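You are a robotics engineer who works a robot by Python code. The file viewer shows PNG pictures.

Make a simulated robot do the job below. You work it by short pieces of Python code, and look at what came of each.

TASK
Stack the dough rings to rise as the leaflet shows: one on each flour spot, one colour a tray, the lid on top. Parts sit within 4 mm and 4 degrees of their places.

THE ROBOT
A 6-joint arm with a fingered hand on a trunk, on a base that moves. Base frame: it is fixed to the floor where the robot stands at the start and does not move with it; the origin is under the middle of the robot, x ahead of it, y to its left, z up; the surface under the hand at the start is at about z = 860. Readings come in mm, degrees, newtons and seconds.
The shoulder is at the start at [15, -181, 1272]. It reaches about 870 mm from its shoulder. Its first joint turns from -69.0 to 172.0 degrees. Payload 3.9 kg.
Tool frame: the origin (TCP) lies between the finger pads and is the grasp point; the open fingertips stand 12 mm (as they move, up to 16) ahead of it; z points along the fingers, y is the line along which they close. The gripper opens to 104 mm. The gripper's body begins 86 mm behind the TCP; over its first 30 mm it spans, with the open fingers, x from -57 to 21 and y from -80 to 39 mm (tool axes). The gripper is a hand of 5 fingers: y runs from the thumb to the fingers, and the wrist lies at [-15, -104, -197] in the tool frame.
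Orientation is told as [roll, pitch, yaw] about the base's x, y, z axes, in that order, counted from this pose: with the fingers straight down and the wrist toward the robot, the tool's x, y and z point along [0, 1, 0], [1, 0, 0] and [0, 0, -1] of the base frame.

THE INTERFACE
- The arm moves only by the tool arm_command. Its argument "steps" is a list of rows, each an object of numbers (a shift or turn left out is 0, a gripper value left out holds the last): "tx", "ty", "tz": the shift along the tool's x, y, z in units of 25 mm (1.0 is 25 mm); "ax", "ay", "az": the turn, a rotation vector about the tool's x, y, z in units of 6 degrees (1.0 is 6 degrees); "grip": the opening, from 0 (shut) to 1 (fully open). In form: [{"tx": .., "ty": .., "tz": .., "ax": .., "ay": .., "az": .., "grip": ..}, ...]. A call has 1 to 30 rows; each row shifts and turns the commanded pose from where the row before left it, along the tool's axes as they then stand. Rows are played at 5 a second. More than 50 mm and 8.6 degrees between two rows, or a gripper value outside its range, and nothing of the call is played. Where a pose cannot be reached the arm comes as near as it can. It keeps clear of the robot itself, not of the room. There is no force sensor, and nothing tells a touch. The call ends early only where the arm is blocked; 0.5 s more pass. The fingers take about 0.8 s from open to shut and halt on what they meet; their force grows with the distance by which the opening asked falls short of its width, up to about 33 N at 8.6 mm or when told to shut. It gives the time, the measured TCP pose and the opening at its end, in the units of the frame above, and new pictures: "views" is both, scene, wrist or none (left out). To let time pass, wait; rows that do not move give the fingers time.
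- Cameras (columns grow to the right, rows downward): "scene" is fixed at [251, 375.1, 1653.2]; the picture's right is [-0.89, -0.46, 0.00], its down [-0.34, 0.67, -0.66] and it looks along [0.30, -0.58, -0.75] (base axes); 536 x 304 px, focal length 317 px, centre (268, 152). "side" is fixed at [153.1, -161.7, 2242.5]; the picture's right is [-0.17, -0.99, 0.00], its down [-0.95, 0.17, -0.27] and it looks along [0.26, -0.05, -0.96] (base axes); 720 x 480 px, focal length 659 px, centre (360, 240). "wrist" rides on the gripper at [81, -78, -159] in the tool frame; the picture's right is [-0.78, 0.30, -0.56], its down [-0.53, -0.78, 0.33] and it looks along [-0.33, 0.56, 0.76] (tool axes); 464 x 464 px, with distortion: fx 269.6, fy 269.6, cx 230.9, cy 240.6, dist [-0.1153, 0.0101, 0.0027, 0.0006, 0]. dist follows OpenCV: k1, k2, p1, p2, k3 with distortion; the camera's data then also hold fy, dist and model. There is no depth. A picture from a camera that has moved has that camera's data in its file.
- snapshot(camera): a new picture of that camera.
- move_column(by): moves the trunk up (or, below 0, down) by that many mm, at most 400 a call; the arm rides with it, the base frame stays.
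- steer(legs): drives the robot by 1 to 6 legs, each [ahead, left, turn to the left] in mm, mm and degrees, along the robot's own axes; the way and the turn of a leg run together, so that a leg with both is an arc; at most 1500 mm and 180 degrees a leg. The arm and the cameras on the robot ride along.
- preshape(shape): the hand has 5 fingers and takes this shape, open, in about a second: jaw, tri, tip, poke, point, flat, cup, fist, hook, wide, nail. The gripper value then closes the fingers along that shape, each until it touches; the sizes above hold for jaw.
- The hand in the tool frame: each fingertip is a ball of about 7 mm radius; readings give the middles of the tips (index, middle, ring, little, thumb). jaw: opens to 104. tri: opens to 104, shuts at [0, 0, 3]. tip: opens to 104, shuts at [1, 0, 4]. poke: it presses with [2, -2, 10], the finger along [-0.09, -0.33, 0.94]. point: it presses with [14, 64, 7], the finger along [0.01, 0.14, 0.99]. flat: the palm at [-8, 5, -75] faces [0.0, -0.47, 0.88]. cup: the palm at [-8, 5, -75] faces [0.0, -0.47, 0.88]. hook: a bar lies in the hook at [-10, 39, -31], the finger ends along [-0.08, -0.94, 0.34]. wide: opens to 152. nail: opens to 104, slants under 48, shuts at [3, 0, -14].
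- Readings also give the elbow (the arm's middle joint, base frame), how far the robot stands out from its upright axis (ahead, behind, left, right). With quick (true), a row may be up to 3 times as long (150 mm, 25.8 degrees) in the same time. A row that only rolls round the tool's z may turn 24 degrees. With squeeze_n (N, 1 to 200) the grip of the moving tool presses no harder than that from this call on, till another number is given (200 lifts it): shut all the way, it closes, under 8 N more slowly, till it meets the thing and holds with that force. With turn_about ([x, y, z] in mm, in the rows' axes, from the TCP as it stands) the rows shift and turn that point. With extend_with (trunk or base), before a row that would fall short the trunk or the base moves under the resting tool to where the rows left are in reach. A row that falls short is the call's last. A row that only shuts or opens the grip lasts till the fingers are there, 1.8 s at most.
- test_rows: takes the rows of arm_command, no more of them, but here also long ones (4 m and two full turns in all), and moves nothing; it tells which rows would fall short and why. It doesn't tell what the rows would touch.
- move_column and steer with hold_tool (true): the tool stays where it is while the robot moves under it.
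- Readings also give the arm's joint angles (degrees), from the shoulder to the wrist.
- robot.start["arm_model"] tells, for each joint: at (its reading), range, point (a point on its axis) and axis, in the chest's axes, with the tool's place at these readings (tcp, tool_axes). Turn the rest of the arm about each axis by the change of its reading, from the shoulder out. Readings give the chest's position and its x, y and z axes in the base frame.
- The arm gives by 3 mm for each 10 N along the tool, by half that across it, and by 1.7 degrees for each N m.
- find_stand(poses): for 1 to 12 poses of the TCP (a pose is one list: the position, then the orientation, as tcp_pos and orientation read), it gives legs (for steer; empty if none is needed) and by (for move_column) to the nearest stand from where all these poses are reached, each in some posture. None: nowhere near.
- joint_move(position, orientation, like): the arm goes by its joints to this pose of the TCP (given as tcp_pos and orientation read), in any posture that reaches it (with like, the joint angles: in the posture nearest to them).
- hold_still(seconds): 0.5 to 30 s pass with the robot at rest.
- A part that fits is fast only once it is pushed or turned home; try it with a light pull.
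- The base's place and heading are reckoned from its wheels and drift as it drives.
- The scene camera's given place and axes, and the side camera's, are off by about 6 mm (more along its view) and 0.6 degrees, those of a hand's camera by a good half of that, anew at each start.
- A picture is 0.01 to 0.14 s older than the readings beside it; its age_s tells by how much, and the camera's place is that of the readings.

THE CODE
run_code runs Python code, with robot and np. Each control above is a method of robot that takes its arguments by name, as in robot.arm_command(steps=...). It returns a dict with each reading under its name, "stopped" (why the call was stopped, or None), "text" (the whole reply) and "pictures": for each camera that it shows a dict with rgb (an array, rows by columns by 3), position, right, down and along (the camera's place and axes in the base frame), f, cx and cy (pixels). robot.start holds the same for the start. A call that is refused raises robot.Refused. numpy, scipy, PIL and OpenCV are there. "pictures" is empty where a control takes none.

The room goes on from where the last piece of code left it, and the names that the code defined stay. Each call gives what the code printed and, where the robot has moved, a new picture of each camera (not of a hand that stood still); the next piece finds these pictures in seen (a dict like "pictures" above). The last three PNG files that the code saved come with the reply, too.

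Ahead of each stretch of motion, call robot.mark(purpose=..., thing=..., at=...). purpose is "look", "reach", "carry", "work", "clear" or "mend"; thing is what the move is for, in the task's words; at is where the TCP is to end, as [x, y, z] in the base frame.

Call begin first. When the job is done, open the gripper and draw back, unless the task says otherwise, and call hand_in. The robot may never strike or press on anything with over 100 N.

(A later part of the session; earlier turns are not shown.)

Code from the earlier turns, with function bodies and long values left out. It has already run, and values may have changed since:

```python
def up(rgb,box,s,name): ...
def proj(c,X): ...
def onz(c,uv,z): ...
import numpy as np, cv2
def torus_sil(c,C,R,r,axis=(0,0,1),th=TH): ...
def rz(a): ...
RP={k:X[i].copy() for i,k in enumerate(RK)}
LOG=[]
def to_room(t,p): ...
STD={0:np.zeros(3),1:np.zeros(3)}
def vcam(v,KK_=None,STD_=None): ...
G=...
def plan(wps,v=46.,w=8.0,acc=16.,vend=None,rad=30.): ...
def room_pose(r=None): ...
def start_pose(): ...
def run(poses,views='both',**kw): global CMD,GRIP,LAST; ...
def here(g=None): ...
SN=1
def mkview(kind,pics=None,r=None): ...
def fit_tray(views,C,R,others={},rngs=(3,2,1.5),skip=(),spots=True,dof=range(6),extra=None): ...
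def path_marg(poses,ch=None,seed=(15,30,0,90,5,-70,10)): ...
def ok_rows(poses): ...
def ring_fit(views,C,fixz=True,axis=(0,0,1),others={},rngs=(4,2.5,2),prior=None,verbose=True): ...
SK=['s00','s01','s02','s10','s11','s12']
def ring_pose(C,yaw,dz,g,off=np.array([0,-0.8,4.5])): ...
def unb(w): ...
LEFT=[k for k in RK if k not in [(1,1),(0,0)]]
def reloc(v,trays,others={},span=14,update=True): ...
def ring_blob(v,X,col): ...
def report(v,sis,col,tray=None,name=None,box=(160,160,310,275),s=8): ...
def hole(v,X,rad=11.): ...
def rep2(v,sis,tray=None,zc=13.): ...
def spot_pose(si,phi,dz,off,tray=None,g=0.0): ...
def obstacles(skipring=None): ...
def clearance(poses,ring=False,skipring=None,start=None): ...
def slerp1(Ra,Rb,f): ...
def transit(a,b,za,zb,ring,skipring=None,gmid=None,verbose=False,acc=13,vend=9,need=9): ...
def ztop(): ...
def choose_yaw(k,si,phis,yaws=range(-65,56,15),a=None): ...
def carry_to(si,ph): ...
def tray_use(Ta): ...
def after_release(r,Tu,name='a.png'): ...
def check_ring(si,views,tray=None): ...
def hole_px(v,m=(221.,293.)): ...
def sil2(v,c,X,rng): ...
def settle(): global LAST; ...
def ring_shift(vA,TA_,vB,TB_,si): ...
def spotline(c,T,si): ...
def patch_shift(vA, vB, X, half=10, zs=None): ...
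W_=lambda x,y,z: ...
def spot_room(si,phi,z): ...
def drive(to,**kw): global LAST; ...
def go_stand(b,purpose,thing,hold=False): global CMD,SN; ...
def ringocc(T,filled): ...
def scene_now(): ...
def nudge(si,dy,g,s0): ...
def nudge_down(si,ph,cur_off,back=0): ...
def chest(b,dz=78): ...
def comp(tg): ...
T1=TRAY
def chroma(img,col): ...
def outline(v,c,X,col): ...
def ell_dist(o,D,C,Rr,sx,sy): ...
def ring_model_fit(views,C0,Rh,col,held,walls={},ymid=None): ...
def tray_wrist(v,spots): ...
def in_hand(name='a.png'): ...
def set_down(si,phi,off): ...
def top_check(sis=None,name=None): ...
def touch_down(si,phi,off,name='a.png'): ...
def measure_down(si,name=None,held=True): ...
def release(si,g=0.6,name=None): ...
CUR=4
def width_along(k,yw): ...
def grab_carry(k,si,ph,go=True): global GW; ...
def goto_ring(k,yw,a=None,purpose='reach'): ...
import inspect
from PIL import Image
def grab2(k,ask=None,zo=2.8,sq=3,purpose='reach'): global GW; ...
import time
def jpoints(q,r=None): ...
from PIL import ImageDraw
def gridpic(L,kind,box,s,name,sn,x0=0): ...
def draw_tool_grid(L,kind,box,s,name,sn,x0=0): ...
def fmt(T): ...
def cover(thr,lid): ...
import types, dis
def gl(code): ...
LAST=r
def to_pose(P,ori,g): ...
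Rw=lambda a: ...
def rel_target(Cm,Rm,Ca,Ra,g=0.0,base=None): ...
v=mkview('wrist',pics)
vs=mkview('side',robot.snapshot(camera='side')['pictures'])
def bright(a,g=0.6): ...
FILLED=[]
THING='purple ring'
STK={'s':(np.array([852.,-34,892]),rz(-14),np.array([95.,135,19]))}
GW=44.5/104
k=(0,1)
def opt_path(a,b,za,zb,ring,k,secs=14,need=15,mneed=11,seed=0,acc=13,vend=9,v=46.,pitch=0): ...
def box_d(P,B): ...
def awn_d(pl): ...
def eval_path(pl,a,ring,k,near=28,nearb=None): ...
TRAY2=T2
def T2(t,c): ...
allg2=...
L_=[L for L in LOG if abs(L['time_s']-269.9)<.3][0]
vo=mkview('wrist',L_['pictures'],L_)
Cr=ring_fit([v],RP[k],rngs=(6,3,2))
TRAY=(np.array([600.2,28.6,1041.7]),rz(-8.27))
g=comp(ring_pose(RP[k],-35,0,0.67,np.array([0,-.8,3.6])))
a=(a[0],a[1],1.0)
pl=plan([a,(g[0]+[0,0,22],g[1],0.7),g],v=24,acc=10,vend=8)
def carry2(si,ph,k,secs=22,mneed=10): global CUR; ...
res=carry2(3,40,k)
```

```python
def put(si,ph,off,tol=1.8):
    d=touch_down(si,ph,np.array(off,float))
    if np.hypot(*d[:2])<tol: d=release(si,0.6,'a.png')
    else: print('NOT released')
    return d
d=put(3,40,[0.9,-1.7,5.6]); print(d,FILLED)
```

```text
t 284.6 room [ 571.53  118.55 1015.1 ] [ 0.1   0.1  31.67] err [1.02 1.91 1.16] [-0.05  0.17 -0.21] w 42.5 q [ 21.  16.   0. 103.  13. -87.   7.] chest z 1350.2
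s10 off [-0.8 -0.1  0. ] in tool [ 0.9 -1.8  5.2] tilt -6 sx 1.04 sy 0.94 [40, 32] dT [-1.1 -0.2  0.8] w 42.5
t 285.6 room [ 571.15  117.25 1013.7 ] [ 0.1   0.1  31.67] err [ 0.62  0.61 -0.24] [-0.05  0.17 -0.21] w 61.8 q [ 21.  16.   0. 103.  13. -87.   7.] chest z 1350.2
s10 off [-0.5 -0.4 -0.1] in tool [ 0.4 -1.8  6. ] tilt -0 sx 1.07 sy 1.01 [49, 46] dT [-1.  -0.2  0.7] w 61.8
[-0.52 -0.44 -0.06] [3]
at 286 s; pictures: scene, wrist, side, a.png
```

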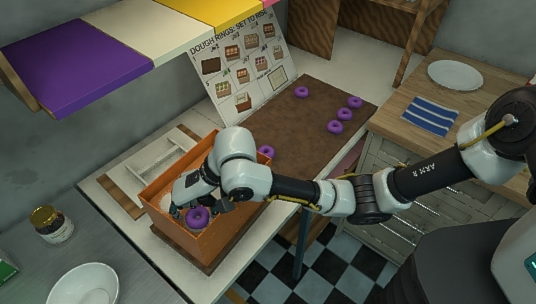

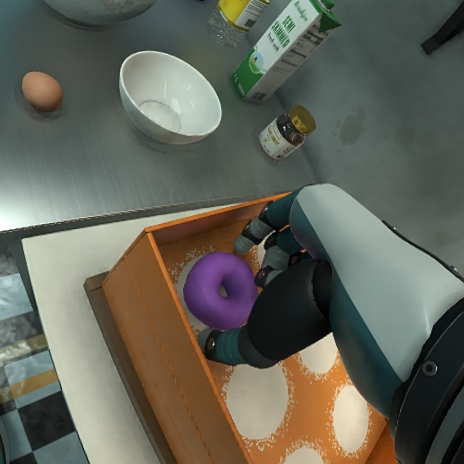

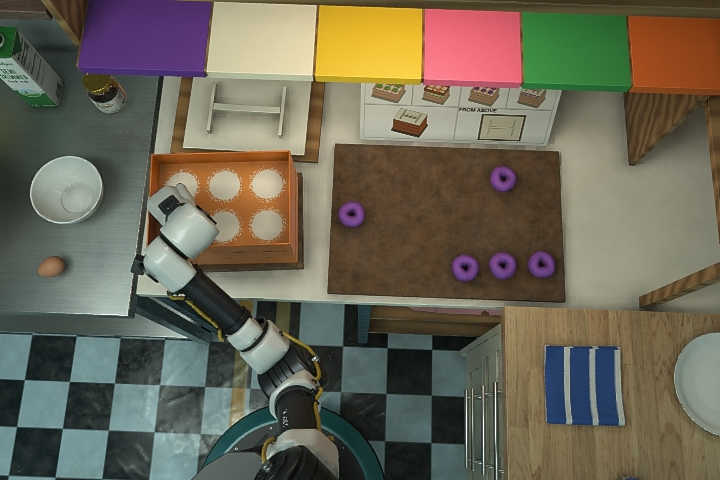

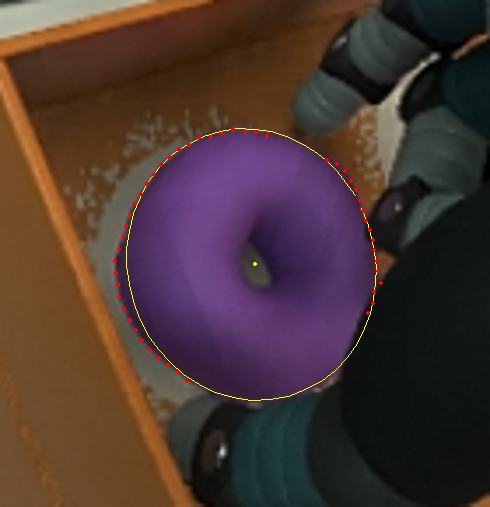

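```python
p,R,g=here(); tg=(np.array([p[0],p[1],1082.]),R,0.67)
robot.mark(purpose='clear',thing=THING,at=[float(x) for x in tg[0]])
pl=plan([here(),(p+[0,0,22],R,0.6),tg]); print(len(pl),ok_rows(pl)); run(pl,views=None)
r=go_stand((-50,122,12.5),'reach',THING)
time.sleep(1.0); pics=settle(); v=mkview('wrist',pics); reloc(v,[T1,TRAY2,TRAY],STK,14); print(STD[SN], to_room(STD[SN],np.r_[LAST['robot x, y, heading'][:2],0]), LAST['robot x, y, heading'])
top_check(name='a.png')
```

```text
4 True
t 287.0 room [ 571.13  118.85 1083.7 ] [-0.1   0.1  32.17] err [0.62 2.21 1.7 ] [-0.22  0.07  0.29] w 69.8 q [ 28.  18.   0. 108.  15. -98.   8.] chest z 1350.2
{'stopped': None, 'time_s': 289.0, 'tcp_pos': [539.8, -84.1, 1082.4], 'orientation': [0.1, 0.0, 8.3], 'gripper_width': 69.8, 'joint angles': [27.7, 17.5, 0.0, 107.8, 15.3, -98.0, 7.6], 'robot x, y, heading': [-38.5, 116.9, 11.8], 'chest position': [-69.3, 111.4, 1350.6]}
drift [-1.49  8.5   0.68  0.  ] res 0.19 302
[-1.49  8.5   0.68] [-42.53 117.77   0.  ] [-38.5, 116.9, 11.8]
s10 outline [ 0.5 -0.3 -0.9] [72, 67] hole [0.8 5.1]
at 289 s; pictures: scene, wrist, side, a.png
```

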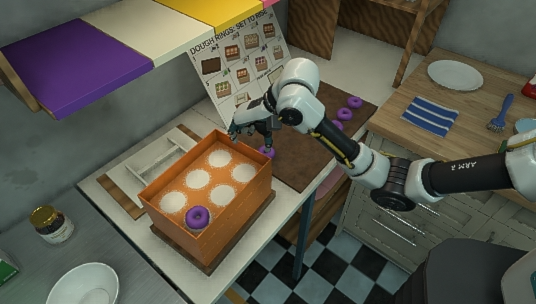

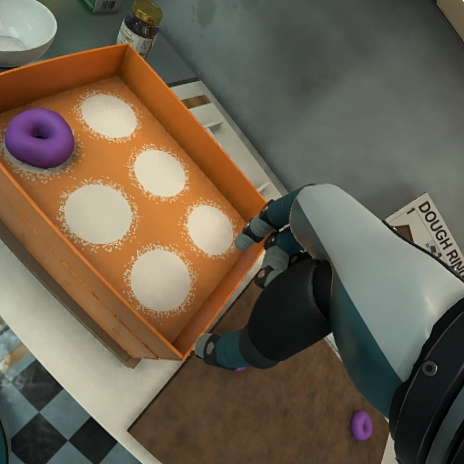

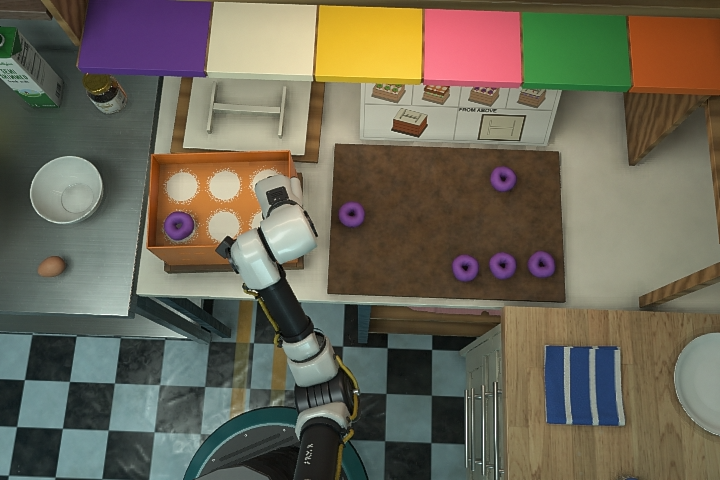

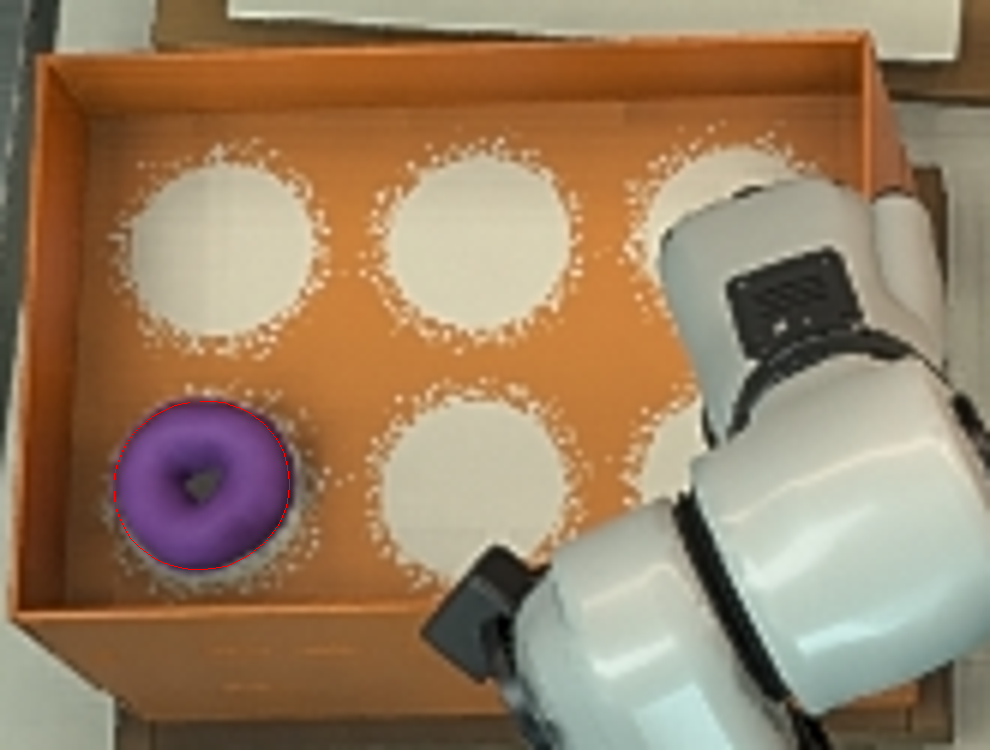

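```python
def yaw_table(k,yaws):
    out=[]
    for yw in yaws:
        g=ring_pose(RP[k],yw,0,0.67); g2=ring_pose(RP[k],yw,55,0.67)
        m=path_marg([g,g2])[1].min(); c=clearance([g,g2],False,k,start=g)[0].min(); out.append('%d:m%.0f,c%.0f,w%.0f'%(yw,m,c,width_along(k,yw)))
    print(k,' '.join(out))
def phi_table(si,phis):
    out=[]
    for ph in phis:
        g=spot_pose(si,ph,0,np.array([0,-1.5,5.5]),None,0.6); g2=spot_pose(si,ph,68,np.array([0,-1.5,5.5]),None,0.6)
        m=path_marg([g,g2])[1].min(); c=clearance([g,g2],False,None,start=g)[0].min(); out.append('%d:m%.0f,c%.0f'%(ph,m,c))
    print(SK[si],' '.join(out))
yaw_table((1,0),(5,15,25,35,45))
for k in [(2,3),(2,4),(2,5)]: yaw_table(k,(-72,-60,-50,-40,-30,-15,0,15,30,40))
phi_table(0,(36,42,48)); phi_table(1,(52,60,70)); phi_table(2,(-45,40,45,52)); phi_table(4,(-55,52,60,70)); phi_table(5,(-45,40,45,52))
```

```text
(1, 0) 5:m28,c28,w55 15:m27,c45,w55 25:m25,c63,w55 35:m22,c72,w55 45:m18,c67,w55
(2, 3) -72:m22,c7,w56 -60:m9,c15,w56 -50:m-20,c22,w56 -40:m-23,c27,w55 -30:m-23,c29,w55 -15:m-23,c33,w55 0:m-21,c35,w56 15:m-5,c36,w56 30:m9,c28,w55 40:m12,c20,w55
(2, 4) -72:m16,c8,w56 -60:m4,c15,w55 -50:m-20,c22,w55 -40:m-21,c29,w55 -30:m-21,c31,w55 -15:m-20,c35,w56 0:m3,c36,w56 15:m2,c38,w55 30:m-24,c27,w55 40:m-26,c19,w55
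(2, 5) -72:m14,c12,w56 -60:m13,c19,w56 -50:m10,c26,w55 -40:m8,c33,w55 -30:m6,c41,w54 -15:m-21,c51,w55 0:m-25,c51,w55 15:m-29,c39,w55 30:m-31,c28,w56 40:m-32,c20,w56
s00 36:m12,c3 42:m13,c3 48:m14,c-0
s01 52:m23,c6 60:m21,c7 70:m17,c9
s02 -45:m16,c4 40:m27,c5 45:m26,c6 52:m25,c5
s11 -55:m1,c15 52:m16,c13 60:m14,c15 70:m12,c11
s12 -45:m9,c5 40:m19,c7 45:m18,c8 52:m18,c5
at 289 s; pictures: none, as the robot has not moved
```

```python
def reach2(k,yw,secs=20,mneed=10,za=None):
    g=unb(ring_pose(RP[k],yw,0,0.67,np.array([0,-.8,3.2]))); a=here()
    pl,info=opt_path(a,g,za or max(a[0][2],ztop()-4),G['rz']+50,False,k,secs=secs,need=20,mneed=mneed); print('awning',round(awn_d(pl)))
    if not(info[0]>4 and info[1]>10 and ok_rows(pl)): raise RuntimeError('no path')
    robot.mark(purpose='reach',thing=THING,at=[float(x) for x in g[0]]); return run(pl,views='wrist')
k=(1,0); reach2(k,28,secs=12); o=grab2(k,44.0,zo=3.0)
```

```text
opt: margin 19 far-clear 21.3 min-clear 21.3 dq 8 rows 10 evals 251
awning 140
t 291.4 room [ 570.74 -219.84  888.9 ] [ 0.1   0.2  27.88] err [-1.9   2.49 -1.05] [-0.    0.22 -0.12] w 69.9 q [ 24.  34.   0.  67.  49. -62. -32.] chest z 1349.6
ring vs map [-2.6  1. ] in tool [-0.6  0.8  1.1] n 29 w 69.9 ring width 55.1 ask 44.0
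t 293.3 room [ 571.75 -221.23  892.4 ] [ 0.    0.2  27.88] err [-2.88  0.98  0.54] [-0.09  0.18 -0.12] w 42.6 q [ 25.  34.   0.  66.  49. -63. -32.] chest z 1349.6
t 294.6 room [ 572.08 -223.12  916.9 ] [ 0.    0.2  27.88] err [-2.58 -0.92  1.04] [-0.09  0.18 -0.12] w 43.0 q [ 24.  35.   0.  71.  49. -65. -29.] chest z 1349.6
lifted: in hand [ 4.1 -3.9  5.8] tilt 25 sx 1.02 [46] w 43.0 [-0.4, 27.2, 3.9] [-0.1, -30.5, 3.4]
at 295 s; pictures: scene, wrist, side
```

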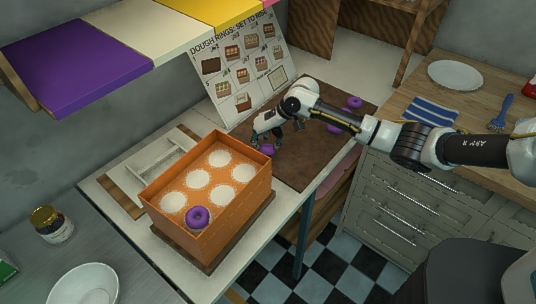

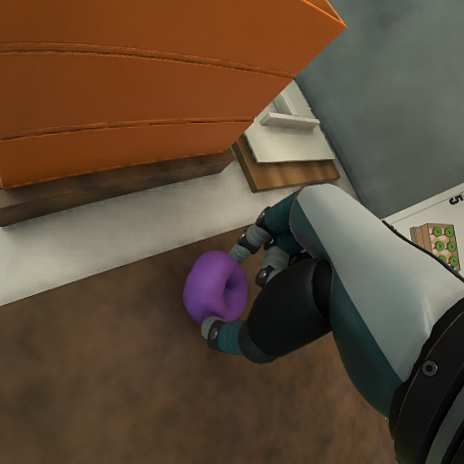

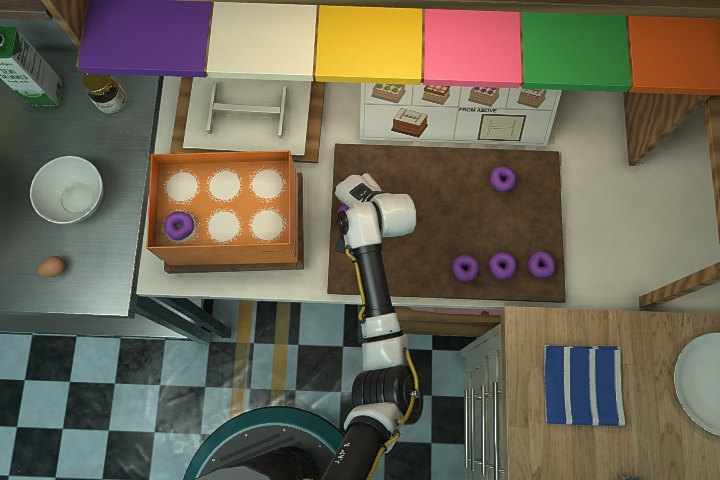

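```python
pics=settle(); v=mkview('wrist',pics); vc=mkview('scene',robot.snapshot(camera='scene')['pictures']); p,Rh=room_pose()
c=vcam(v); pts=outline(v,c,p+Rh@[0,-2,5.],'p'); print(pts.shape)
def draw_tilt(v,C,ax,box,s):
    c=vcam(v); m=torus_sil(c,C,G['rR'],G['rr'],ax)[0] if len(inspect.signature(torus_sil).parameters)>4 else None
    im=Image.fromarray(bright(v['rgb'],0.7)).crop(box); im=im.resize((im.width*s,im.height*s),Image.BICUBIC); d=ImageDraw.Draw(im)
    for u in (m-box[:2]+.5)*s: d.ellipse([u[0]-1,u[1]-1,u[0]+1,u[1]+1],fill=(255,255,0))
    e1=np.cross(ax,[1,0,0]); e1/=np.linalg.norm(e1); e2=np.cross(ax,e1)
    P=np.array([C+ax*G['rr']*0.85+7.5*(e1*np.cos(a)+e2*np.sin(a)) for a in np.linspace(0,6.28,30)])
    for u in (proj(c,P)-box[:2]+.5)*s: d.ellipse([u[0]-1,u[1]-1,u[0]+1,u[1]+1],fill=(0,255,255))
    return np.array(im)
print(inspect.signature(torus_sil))
ims=[]
for tl,o_ in ((-25,[1.5,-2,5.5]),(-35,[1.5,-2,5.5]),(-45,[1.5,-2,5.5])):
    ax=Rh@np.array([np.sin(np.radians(tl)),0,-np.cos(np.radians(tl))]); ims.append(draw_tilt(v,p+Rh@o_,ax,(170,235,270,335),5))
Image.fromarray(np.hstack(ims)).save('a.png'); up(bright(vc['rgb'],0.7),(240,120,300,170),14,'b.png')
```

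```text
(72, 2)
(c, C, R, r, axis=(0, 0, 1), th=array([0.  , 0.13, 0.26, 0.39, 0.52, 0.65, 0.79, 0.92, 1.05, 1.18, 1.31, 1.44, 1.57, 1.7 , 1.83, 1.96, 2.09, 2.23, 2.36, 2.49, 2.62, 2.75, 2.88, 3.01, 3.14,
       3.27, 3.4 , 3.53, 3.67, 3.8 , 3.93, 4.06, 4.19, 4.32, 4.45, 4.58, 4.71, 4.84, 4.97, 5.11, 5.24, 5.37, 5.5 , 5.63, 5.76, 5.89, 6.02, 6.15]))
at 295 s; pictures: a.png, b.png
```

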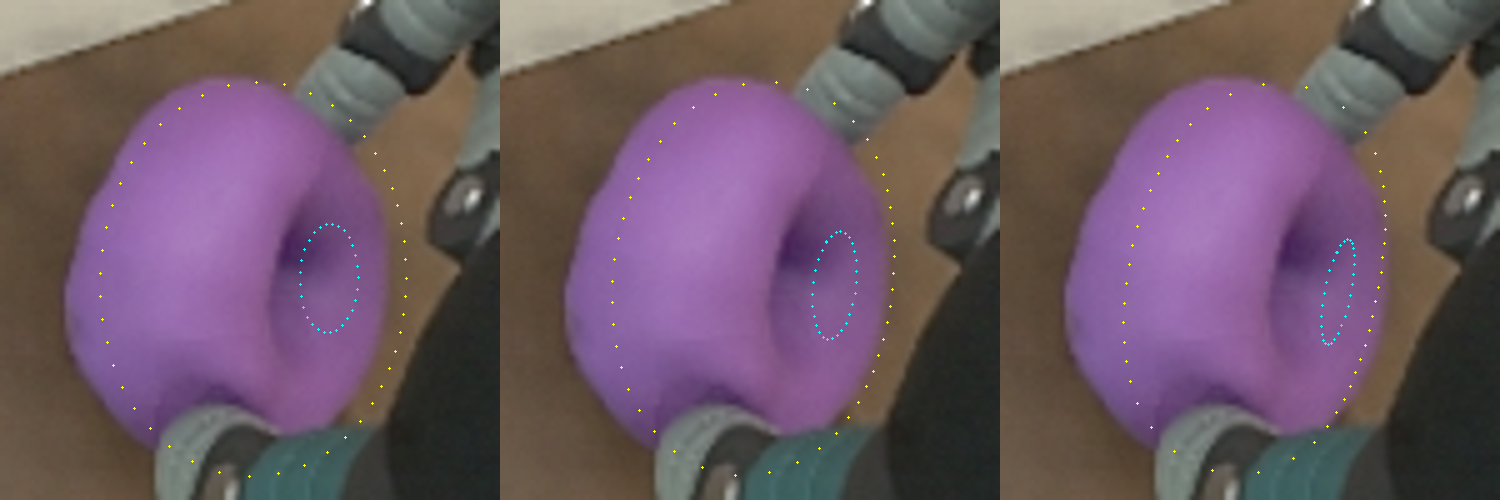

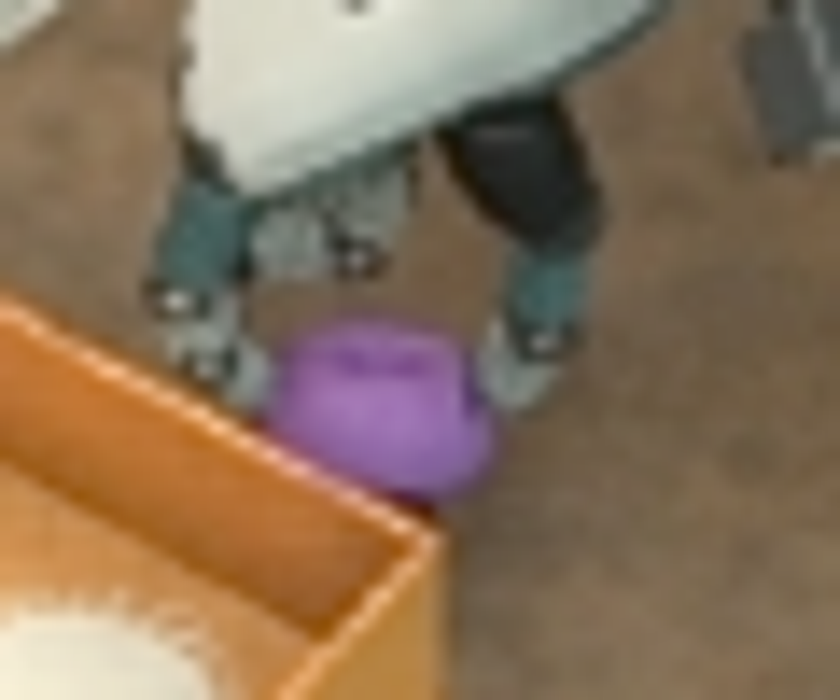

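```python
res=carry2(0,40,k,secs=18); print(res)
pics=settle(); v=mkview('wrist',pics); p,Rh=room_pose(); ims=[]
for tl,o_ in ((-25,[2.5,-2,5.5]),(-35,[2.5,-2,5.5]),(-45,[2.5,-2,5.5])):
    ax=Rh@np.array([np.sin(np.radians(tl)),0,-np.cos(np.radians(tl))]); ims.append(draw_tilt(v,p+Rh@o_,ax,(170,235,270,335),5))
Image.fromarray(np.hstack(ims)).save('a.png'); vc=mkview('scene',robot.snapshot(camera='scene')['pictures']); up(bright(vc['rgb'],0.7),(135,165,215,225),12,'b.png')
```

```text
opt: margin 13 far-clear 23.8 min-clear 11.4 dq 7 rows 18 evals 352
awning 86
t 298.8 room [ 654.34  107.28 1030.4 ] [ 0.1   0.   31.48] err [-1.45  1.27  1.2 ] [ 0.09  0.05 -0.25] w 43.7 q [ 51.  -4.   0.  59.   8. -75. -17.] chest z 1349.2
tray seen off [-0.3  1.  -0.3] in hand [ 0.5 -1.4  6. ] tilt 0 sx 1.06 sy 0.82 [4, 0] tips-1: -1.4 w 43.7
(array([ 0.5, -1.4,  6. ]), np.float64(0.0))
at 299 s; pictures: scene, wrist, side, a.png, b.png
```

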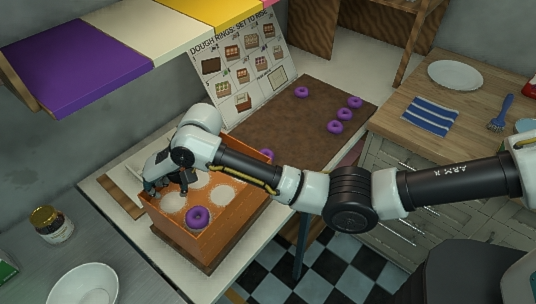

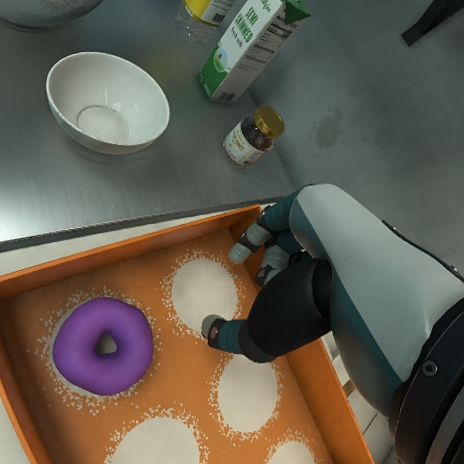

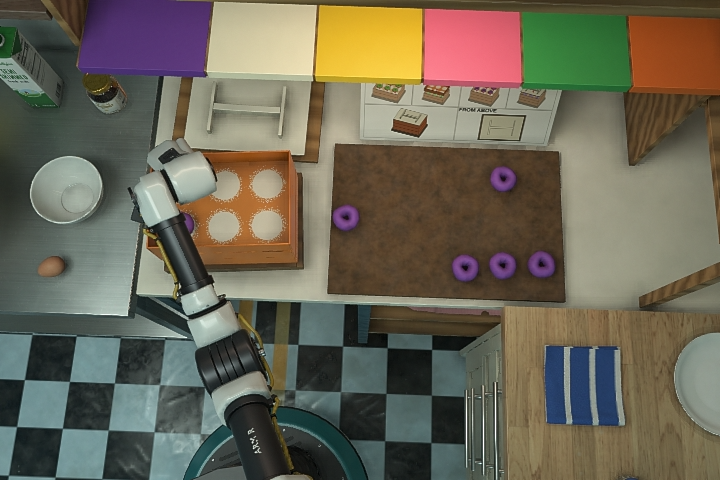

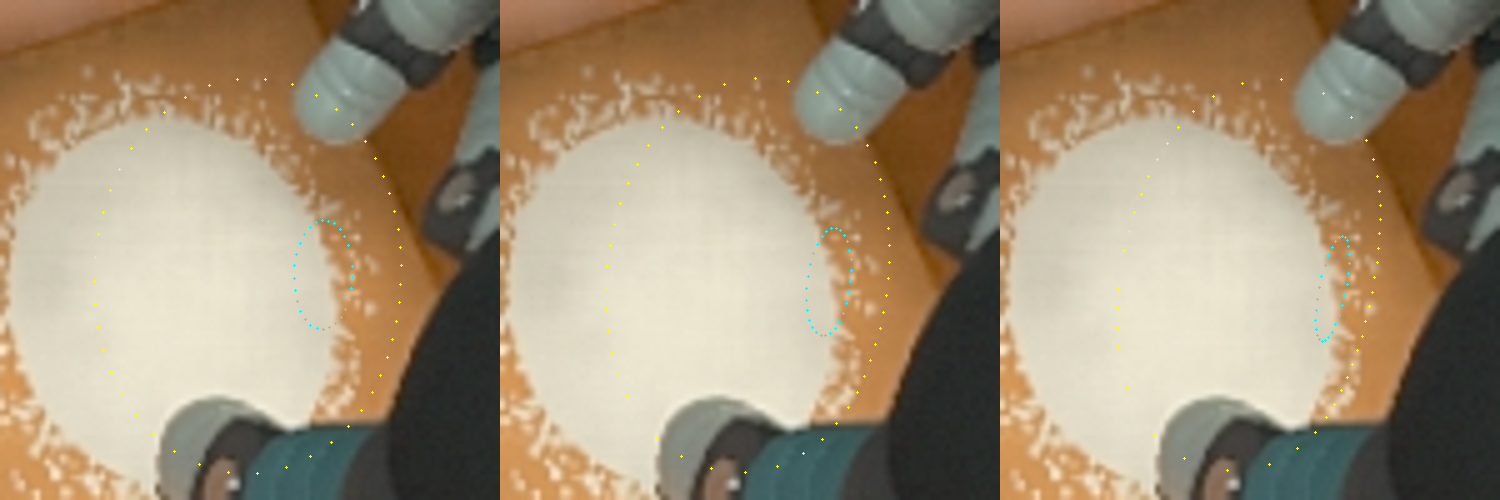

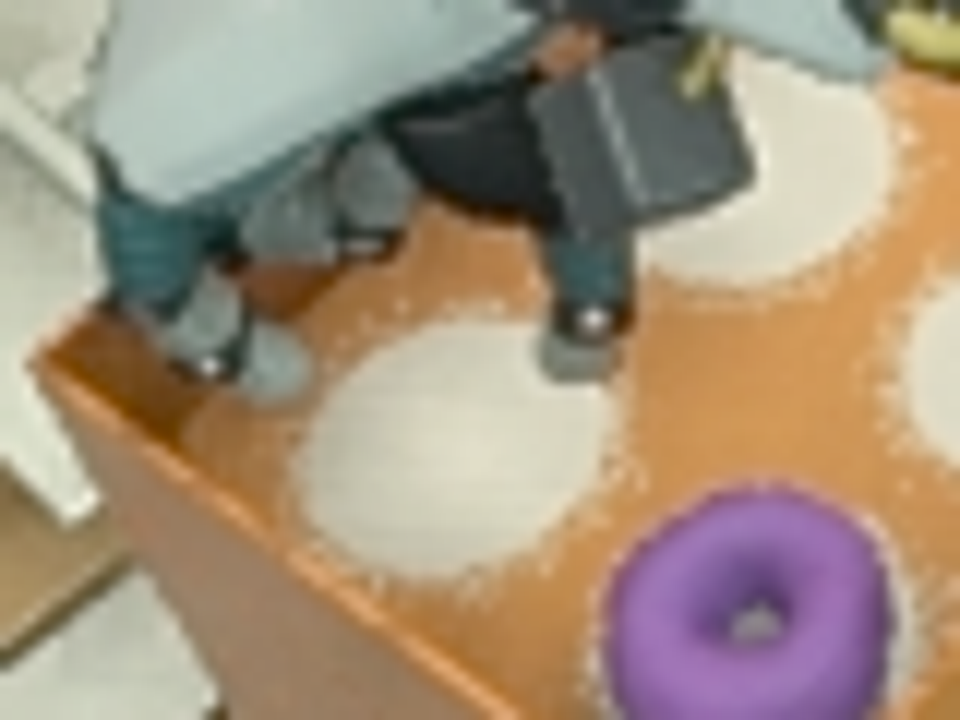

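```python
k=(1,0); LEFT.append(k)
vs=mkview('side',robot.snapshot(camera='side')['pictures']); c=vcam(vs)
C0=onz(c,np.array([[345.5,217.5]]),G['rz'])[0]; C=ring_fit([vs],C0,rngs=(5,3,2)); print(C,RP[k]); RP[k]=C; WIDE_NOW={k:1}
print([(yw,round(float(width_along(k,yw)),1)) for yw in range(-90,91,10)])
up(bright(vs['rgb'],0.7),(325,197,366,238),20,'a.png')
yaw_table(k,(0,5,10,15,25,35,45,55,65))
```

```text
ring [ 567.59 -207.09  887.15] n [42] res 0.72
[ 567.59 -207.09  887.15] [ 572.34 -221.17  887.15]
[(-90, 56.0), (-80, 55.9), (-70, 55.9), (-60, 55.7), (-50, 54.6), (-40, 54.6), (-30, 54.2), (-20, 54.8), (-10, 54.8), (0, 53.2), (10, 53.4), (20, 54.7), (30, 56.3), (40, 56.1), (50, 57.2), (60, 57.6), (70, 56.8), (80, 56.3), (90, 57.0)]
(1, 0) 0:m30,c7,w53 5:m30,c15,w53 10:m30,c23,w54 15:m29,c32,w54 25:m27,c51,w55 35:m25,c59,w56 45:m21,c54,w57 55:m16,c50,w57 65:m-7,c47,w57
at 299 s; pictures: a.png
```

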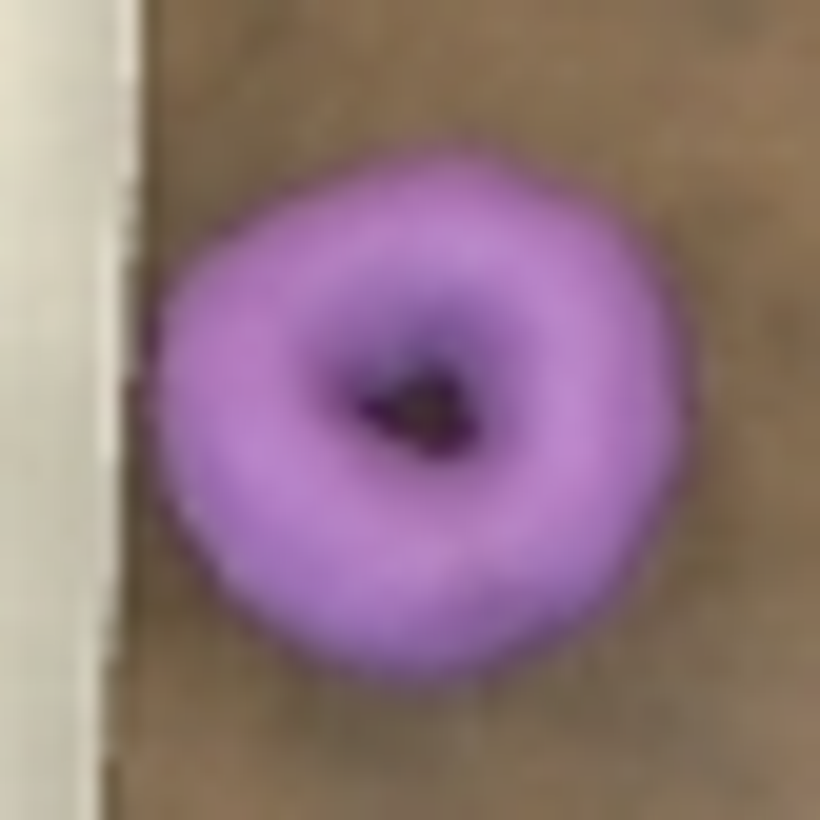

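```python
def grab3(k,ask,xo=1.0,zo=1.3,sq=3,purpose='reach',lift=24):
    global GW
    pics=settle(); v=mkview('wrist',pics); Cr=ring_fit([v],RP[k],rngs=(5,3,2),verbose=False); p,Rh=room_pose()
    Cb=0.6*Cr+0.4*RP[k]; o=Rh.T@(Cb-p); GW=ask/104
    print('ring vs map',(Cr-RP[k])[:2].round(1),'in tool',o.round(1),'n',len(v['robs']),'w',LAST['gripper_width'],'tcp z %.1f'%p[2])
    if np.abs(o[:2]).max()>5.5 or len(v['robs'])<15: raise RuntimeError('ring off')
    p,R=start_pose(); d=np.array([o[0]-xo,o[1]+1.0,o[2]-zo]); d[np.abs(d)<[0.7,1.8,0.0]]=0; d[2]=max(d[2],-0.5 if d[2]>-2.5 else d[2]+2); p2=p+R@d
    robot.mark(purpose=purpose,thing=THING,at=[float(x) for x in p2])
    run([(p2,R,0.58),(p2,R,GW)],views=None,squeeze_n=sq); LEFT.remove(k)
    robot.mark(purpose='carry',thing=THING,at=[float(x) for x in p2+[0,0,lift]])
    run([(p2+[0,0,z],R,GW) for z in (4,12,20,lift)],views='wrist'); pics=settle(); v=mkview('wrist',pics); p,Rh=room_pose()
    C,x,n=ring_model_fit([v],p+Rh@[0,-1,4.],Rh,THING[0],True,{},-1.5); o=Rh.T@(C-p); print('lifted: in hand',o.round(1),'tilt %.0f sx %.2f'%tuple(x[3:5]),n,'w',LAST['gripper_width'],LAST['fingertips'][0],LAST['fingertips'][4])
    up(bright(v['rgb'],0.7),(160,220,290,350),5,'a.png')
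    return o
def reach2(k,yw,secs=20,mneed=10,za=None,purpose='reach'):
    g=unb(ring_pose(RP[k],yw,0,0.67,np.array([1.0,-.8,2.0]))); a=here()
    pl,info=opt_path(a,g,za or max(a[0][2],ztop()-4),G['rz']+50,False,k,secs=secs,need=20,mneed=mneed); print('awning',round(awn_d(pl)))
    if not(info[0]>4 and info[1]>10 and ok_rows(pl)): raise RuntimeError('no path')
    robot.mark(purpose=purpose,thing=THING,at=[float(x) for x in g[0]]); return run(pl,views='wrist')
WIDE_NOW={}
reach2(k,42,secs=15,purpose='mend'); o=grab3(k,43.5,purpose='mend')
```

```text
opt: margin 13 far-clear 21.4 min-clear 13.7 dq 7 rows 16 evals 295
awning 76
t 302.5 room [ 566.91 -209.18  889.8 ] [ 0.1   0.   42.08] err [-1.56 -0.36  1.05] [0.08 0.07 0.08] w 69.0 q [ 28.  34.   0.  62.  56. -68. -49.] chest z 1349.1
ring vs map [-2.1 -0.1] in tool [0.4 0.4 2.7] n 32 w 69.0 tcp z 889.9
t 304.0 room [ 567.08 -206.68  889.9 ] [ 0.1  -0.1  42.08] err [-1.36  2.14  2.58] [ 0.14 -0.01  0.08] w 39.7 q [ 28.  34.   0.  61.  56. -68. -50.] chest z 1349.1
t 305.2 room [ 567.38 -207.08  913.4 ] [ 0.   -0.1  42.08] err [-1.06  1.74  2.08] [ 0.07 -0.08  0.08] w 37.9 q [ 28.  35.   0.  66.  57. -71. -46.] chest z 1349.1
lifted: in hand [ 0.8 -2.2  3.6] tilt -5 sx 1.01 [39] w 37.9 [0.0, 26.6, 3.9] [0.4, -27.7, 2.1]
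at 305 s; pictures: scene, wrist, side, a.png
```

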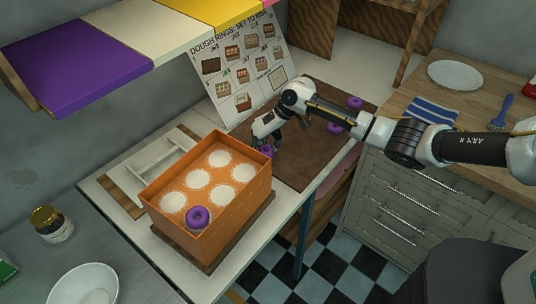

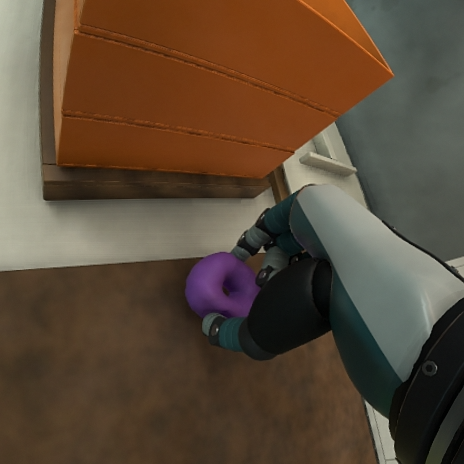

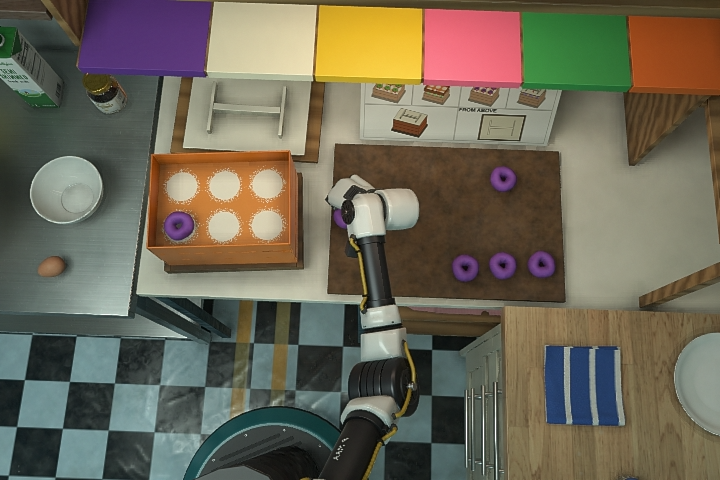

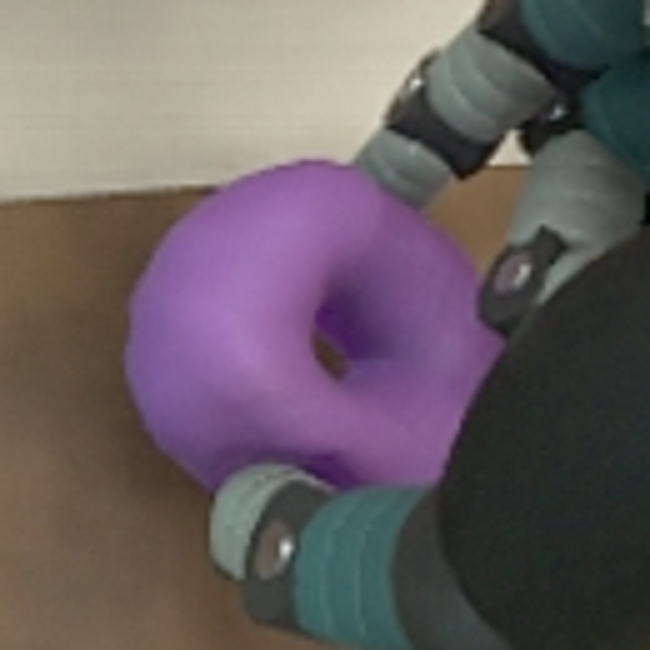

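```python
res=carry2(0,40,k,secs=18); print(res)
```

```text
opt: margin 13 far-clear 19.4 min-clear 11.5 dq 7 rows 17 evals 422
awning 86
t 309.1 room [ 653.65  106.17 1029.4 ] [ 0.2   0.   31.58] err [-2.15  0.17  0.2 ] [ 0.17  0.1  -0.15] w 37.7 q [ 50.  -4.   0.  60.   8. -75. -17.] chest z 1350.0
tray seen off [0.5 1.  1. ] in hand [ 0.9 -1.2  5.2] tilt -14 sx 0.97 sy 0.91 [42, 35] tips-1: -1.5 w 37.7
(array([ 0.86, -1.17,  5.15]), np.float64(-14.041254130144745))
at 309 s; pictures: scene, wrist, side, a.png
```

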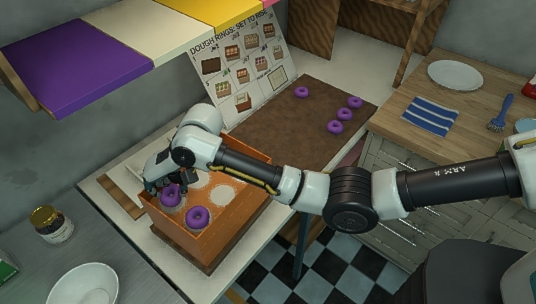

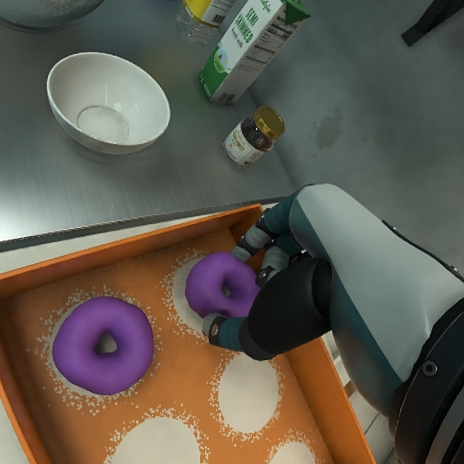

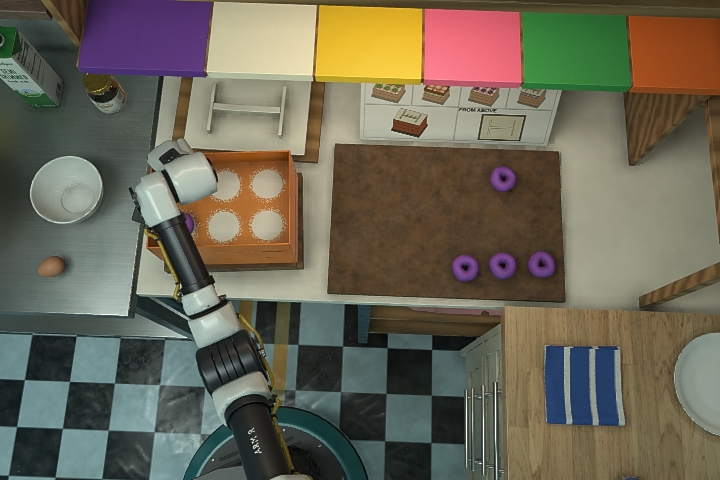

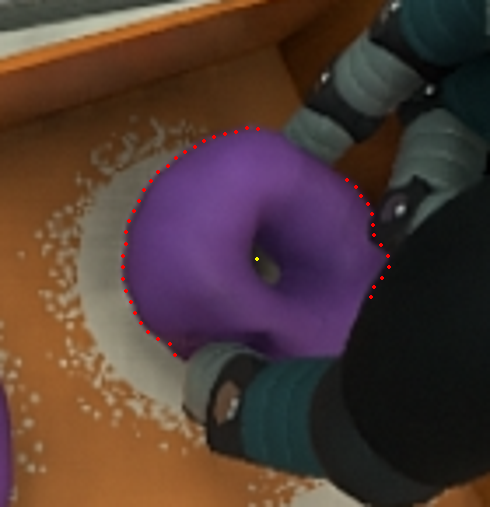

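```python
d=put(0,40,[0.5,-1.3,4.5]); print(d,FILLED)
```

```text
t 310.1 room [ 655.43  108.5  1015.7 ] [-0.1   0.1  31.68] err [-2.8   2.14  0.85] [-0.08  0.19 -0.12] w 37.7 q [ 51.  -4.   0.  57.   8. -72. -17.] chest z 1349.9
s00 off [0.2 1.4 0.3] in tool [ 1.2 -1.3  4.6] tilt -15 sx 0.96 sy 0.90 [40, 35] dT [-0.5  0.4 -0.2] w 37.7
t 311.1 room [ 655.43  108.2  1015.9 ] [-0.1   0.1  31.68] err [-2.8   1.84  1.05] [-0.08  0.19 -0.12] w 65.9 q [ 51.  -4.   0.  57.   8. -72. -17.] chest z 1350.0
s00 off [ 0.1  0.8 -0.1] in tool [ 1.1 -1.6  5.3] tilt -0 sx 1.05 sy 0.96 [51, 45] dT [-0.5  0.4 -0.3] w 65.9
[ 0.14  0.85 -0.05] [3, 0]
at 311 s; pictures: scene, wrist, side, a.png
```

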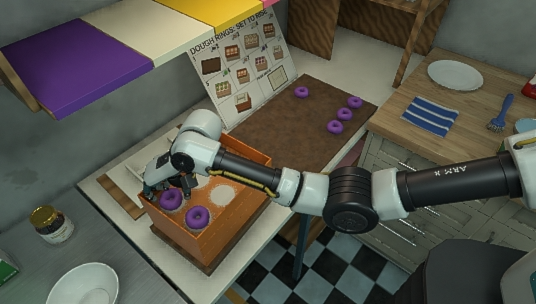

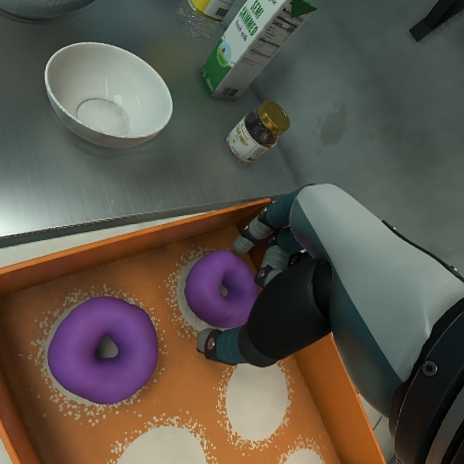

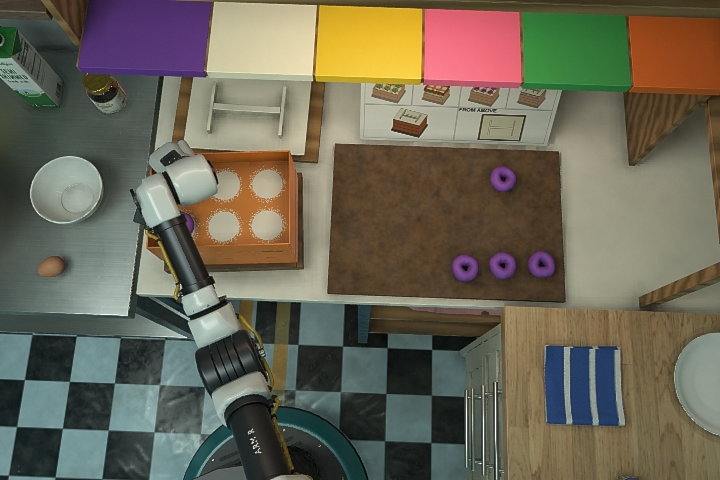

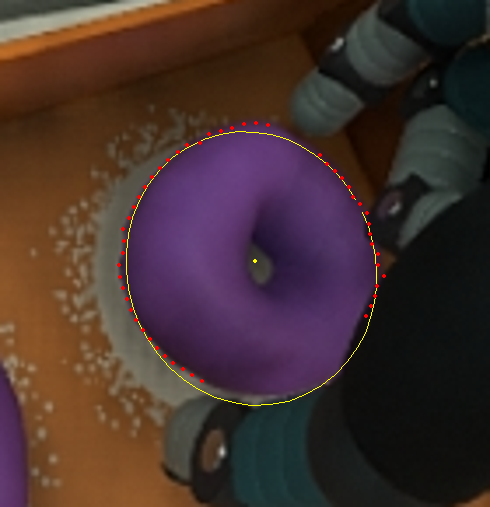

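```python
def try_pair(k,yw,si,ph,secs=12):
    g=unb(ring_pose(RP[k],yw,0,0.67,np.array([1.0,-.8,2.0]))); a=here()
    pl,i1=opt_path(a,g,max(a[0][2],ztop()-4),G['rz']+50,False,k,secs=secs,need=20,mneed=10)
    g0=unb(ring_pose(RP[k],yw,24,GW,np.array([1.0,-.8,2.0]))); s=unb(spot_pose(si,ph,14,np.array([0,-1.5,6.]),None,GW))
    pl2,i2=opt_path(g0,s,G['rz']+48,ztop()+6,True,k,secs=secs,need=18,mneed=10,acc=12,v=42.)
    return pl,pl2
A1=try_pair((2,3),38,4,56); A2=try_pair((2,3),-68,4,56)
```

```text
opt: margin 11 far-clear 25.9 min-clear 2.3 dq 12 rows 21 evals 216
opt: margin 12 far-clear 24.7 min-clear 19.5 dq 11 rows 19 evals 208
opt: margin 13 far-clear 22.3 min-clear 2.2 dq 10 rows 21 evals 186
opt: margin 14 far-clear 21.2 min-clear 19.5 dq 9 rows 21 evals 215
at 311 s; pictures: none, as the robot has not moved
```

```python
k=(2,3); pl=A1[0]; assert ok_rows(pl)
robot.mark(purpose='reach',thing=THING,at=[float(x) for x in pl[-1][0]]); run(pl,views='wrist'); o=grab3(k,44.0)
```

```text
t 316.4 room [ 413.53 -437.83  889.  ] [-0.1   0.1  38.28] err [-1.98 -1.    0.25] [-0.14  0.02  0.28] w 73.7 q [  2.  64.   0.  54. 103. -61. -72.] chest z 1348.5
ring vs map [-1.5 -0.1] in tool [0.4 1.8 1.9] n 31 w 73.7 tcp z 889.0
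t 317.7 room [ 416.29 -435.    889.6 ] [ 0.    0.1  38.28] err [-1.39  0.11  1.41] [-0.06  0.08  0.28] w 44.4 q [  3.  64.   0.  54. 102. -61. -72.] chest z 1348.5
t 319.1 room [ 416.28 -434.1   912.6 ] [ 0.1   0.1  38.18] err [-1.39  1.01  0.41] [0.02 0.14 0.18] w 39.8 q [ -3.  68.   0.  60. 107. -58. -68.] chest z 1348.5
lifted: in hand [ 2.7 -2.6  4.7] tilt -17 sx 0.94 [41] w 39.8 [-0.3, 26.4, 4.2] [-0.4, -31.1, 3.2]
at 319 s; pictures: scene, wrist, side, a.png
```

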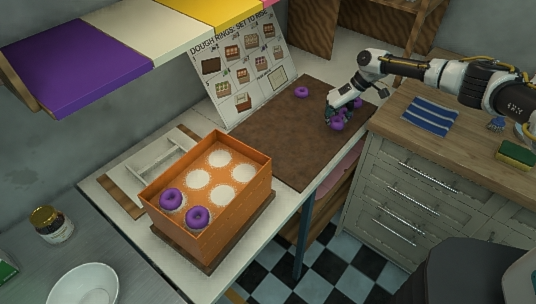

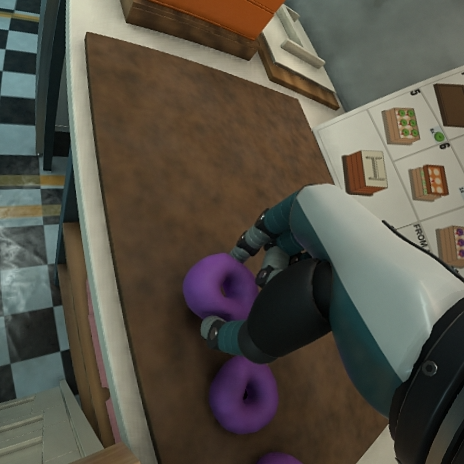

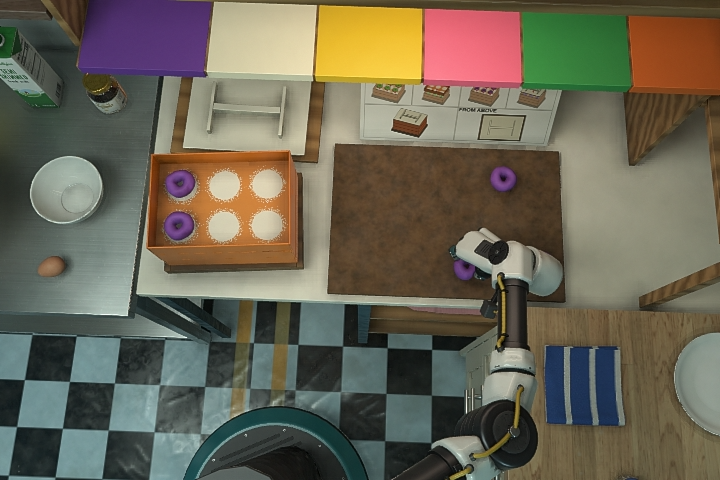

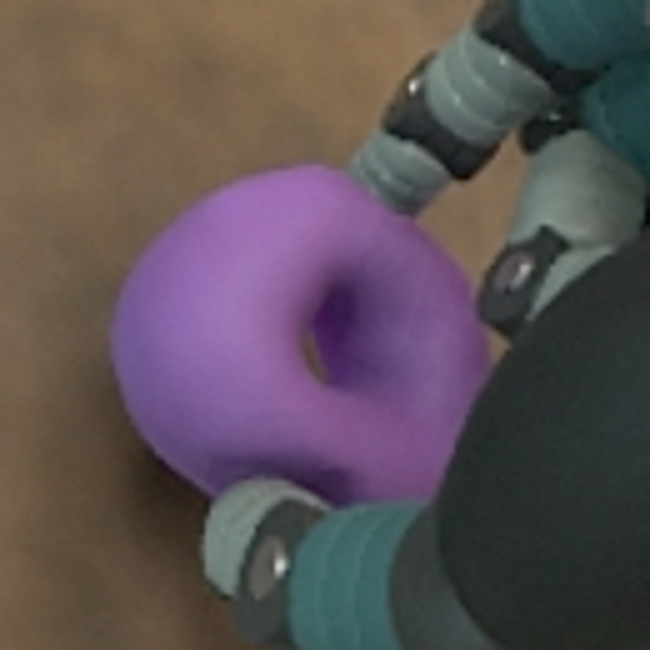

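```python
_ev2=eval_path
def eval_path(pl,a,ring,k,near=28,nearb=None):
    m,c,cm,dq=_ev2(pl,a,ring,k,near,nearb)
    if ring:
        P=np.array([to_room(STD[SN],q[0]) for q in pl]); c=min(c,(0.98*P[:,0]-0.2*P[:,1]-422).min()-40)
    return m,c,cm,dq
res=carry2(4,56,k,secs=18); print(res)
```

```text
opt: margin 11 far-clear 22.9 min-clear 19.5 dq 10 rows 19 evals 342
awning 142
t 324.5 room [ 556.57   37.51 1030.6 ] [ 0.1  -0.1  47.68] err [-1.77  3.16  1.4 ] [ 0.14  0.   -0.05] w 39.9 q [ 34.   7.   0.  92.  27. -94. -28.] chest z 1349.8
tray seen off [-0.6  0.4  0.4] in hand [ 2.  -2.8  5.1] tilt -8 sx 1.02 sy 0.85 [41, 44] tips-1: -3.4 w 39.9
(array([ 1.99, -2.8 ,  5.12]), np.float64(-8.111134786525625))
at 325 s; pictures: scene, wrist, side, a.png
```

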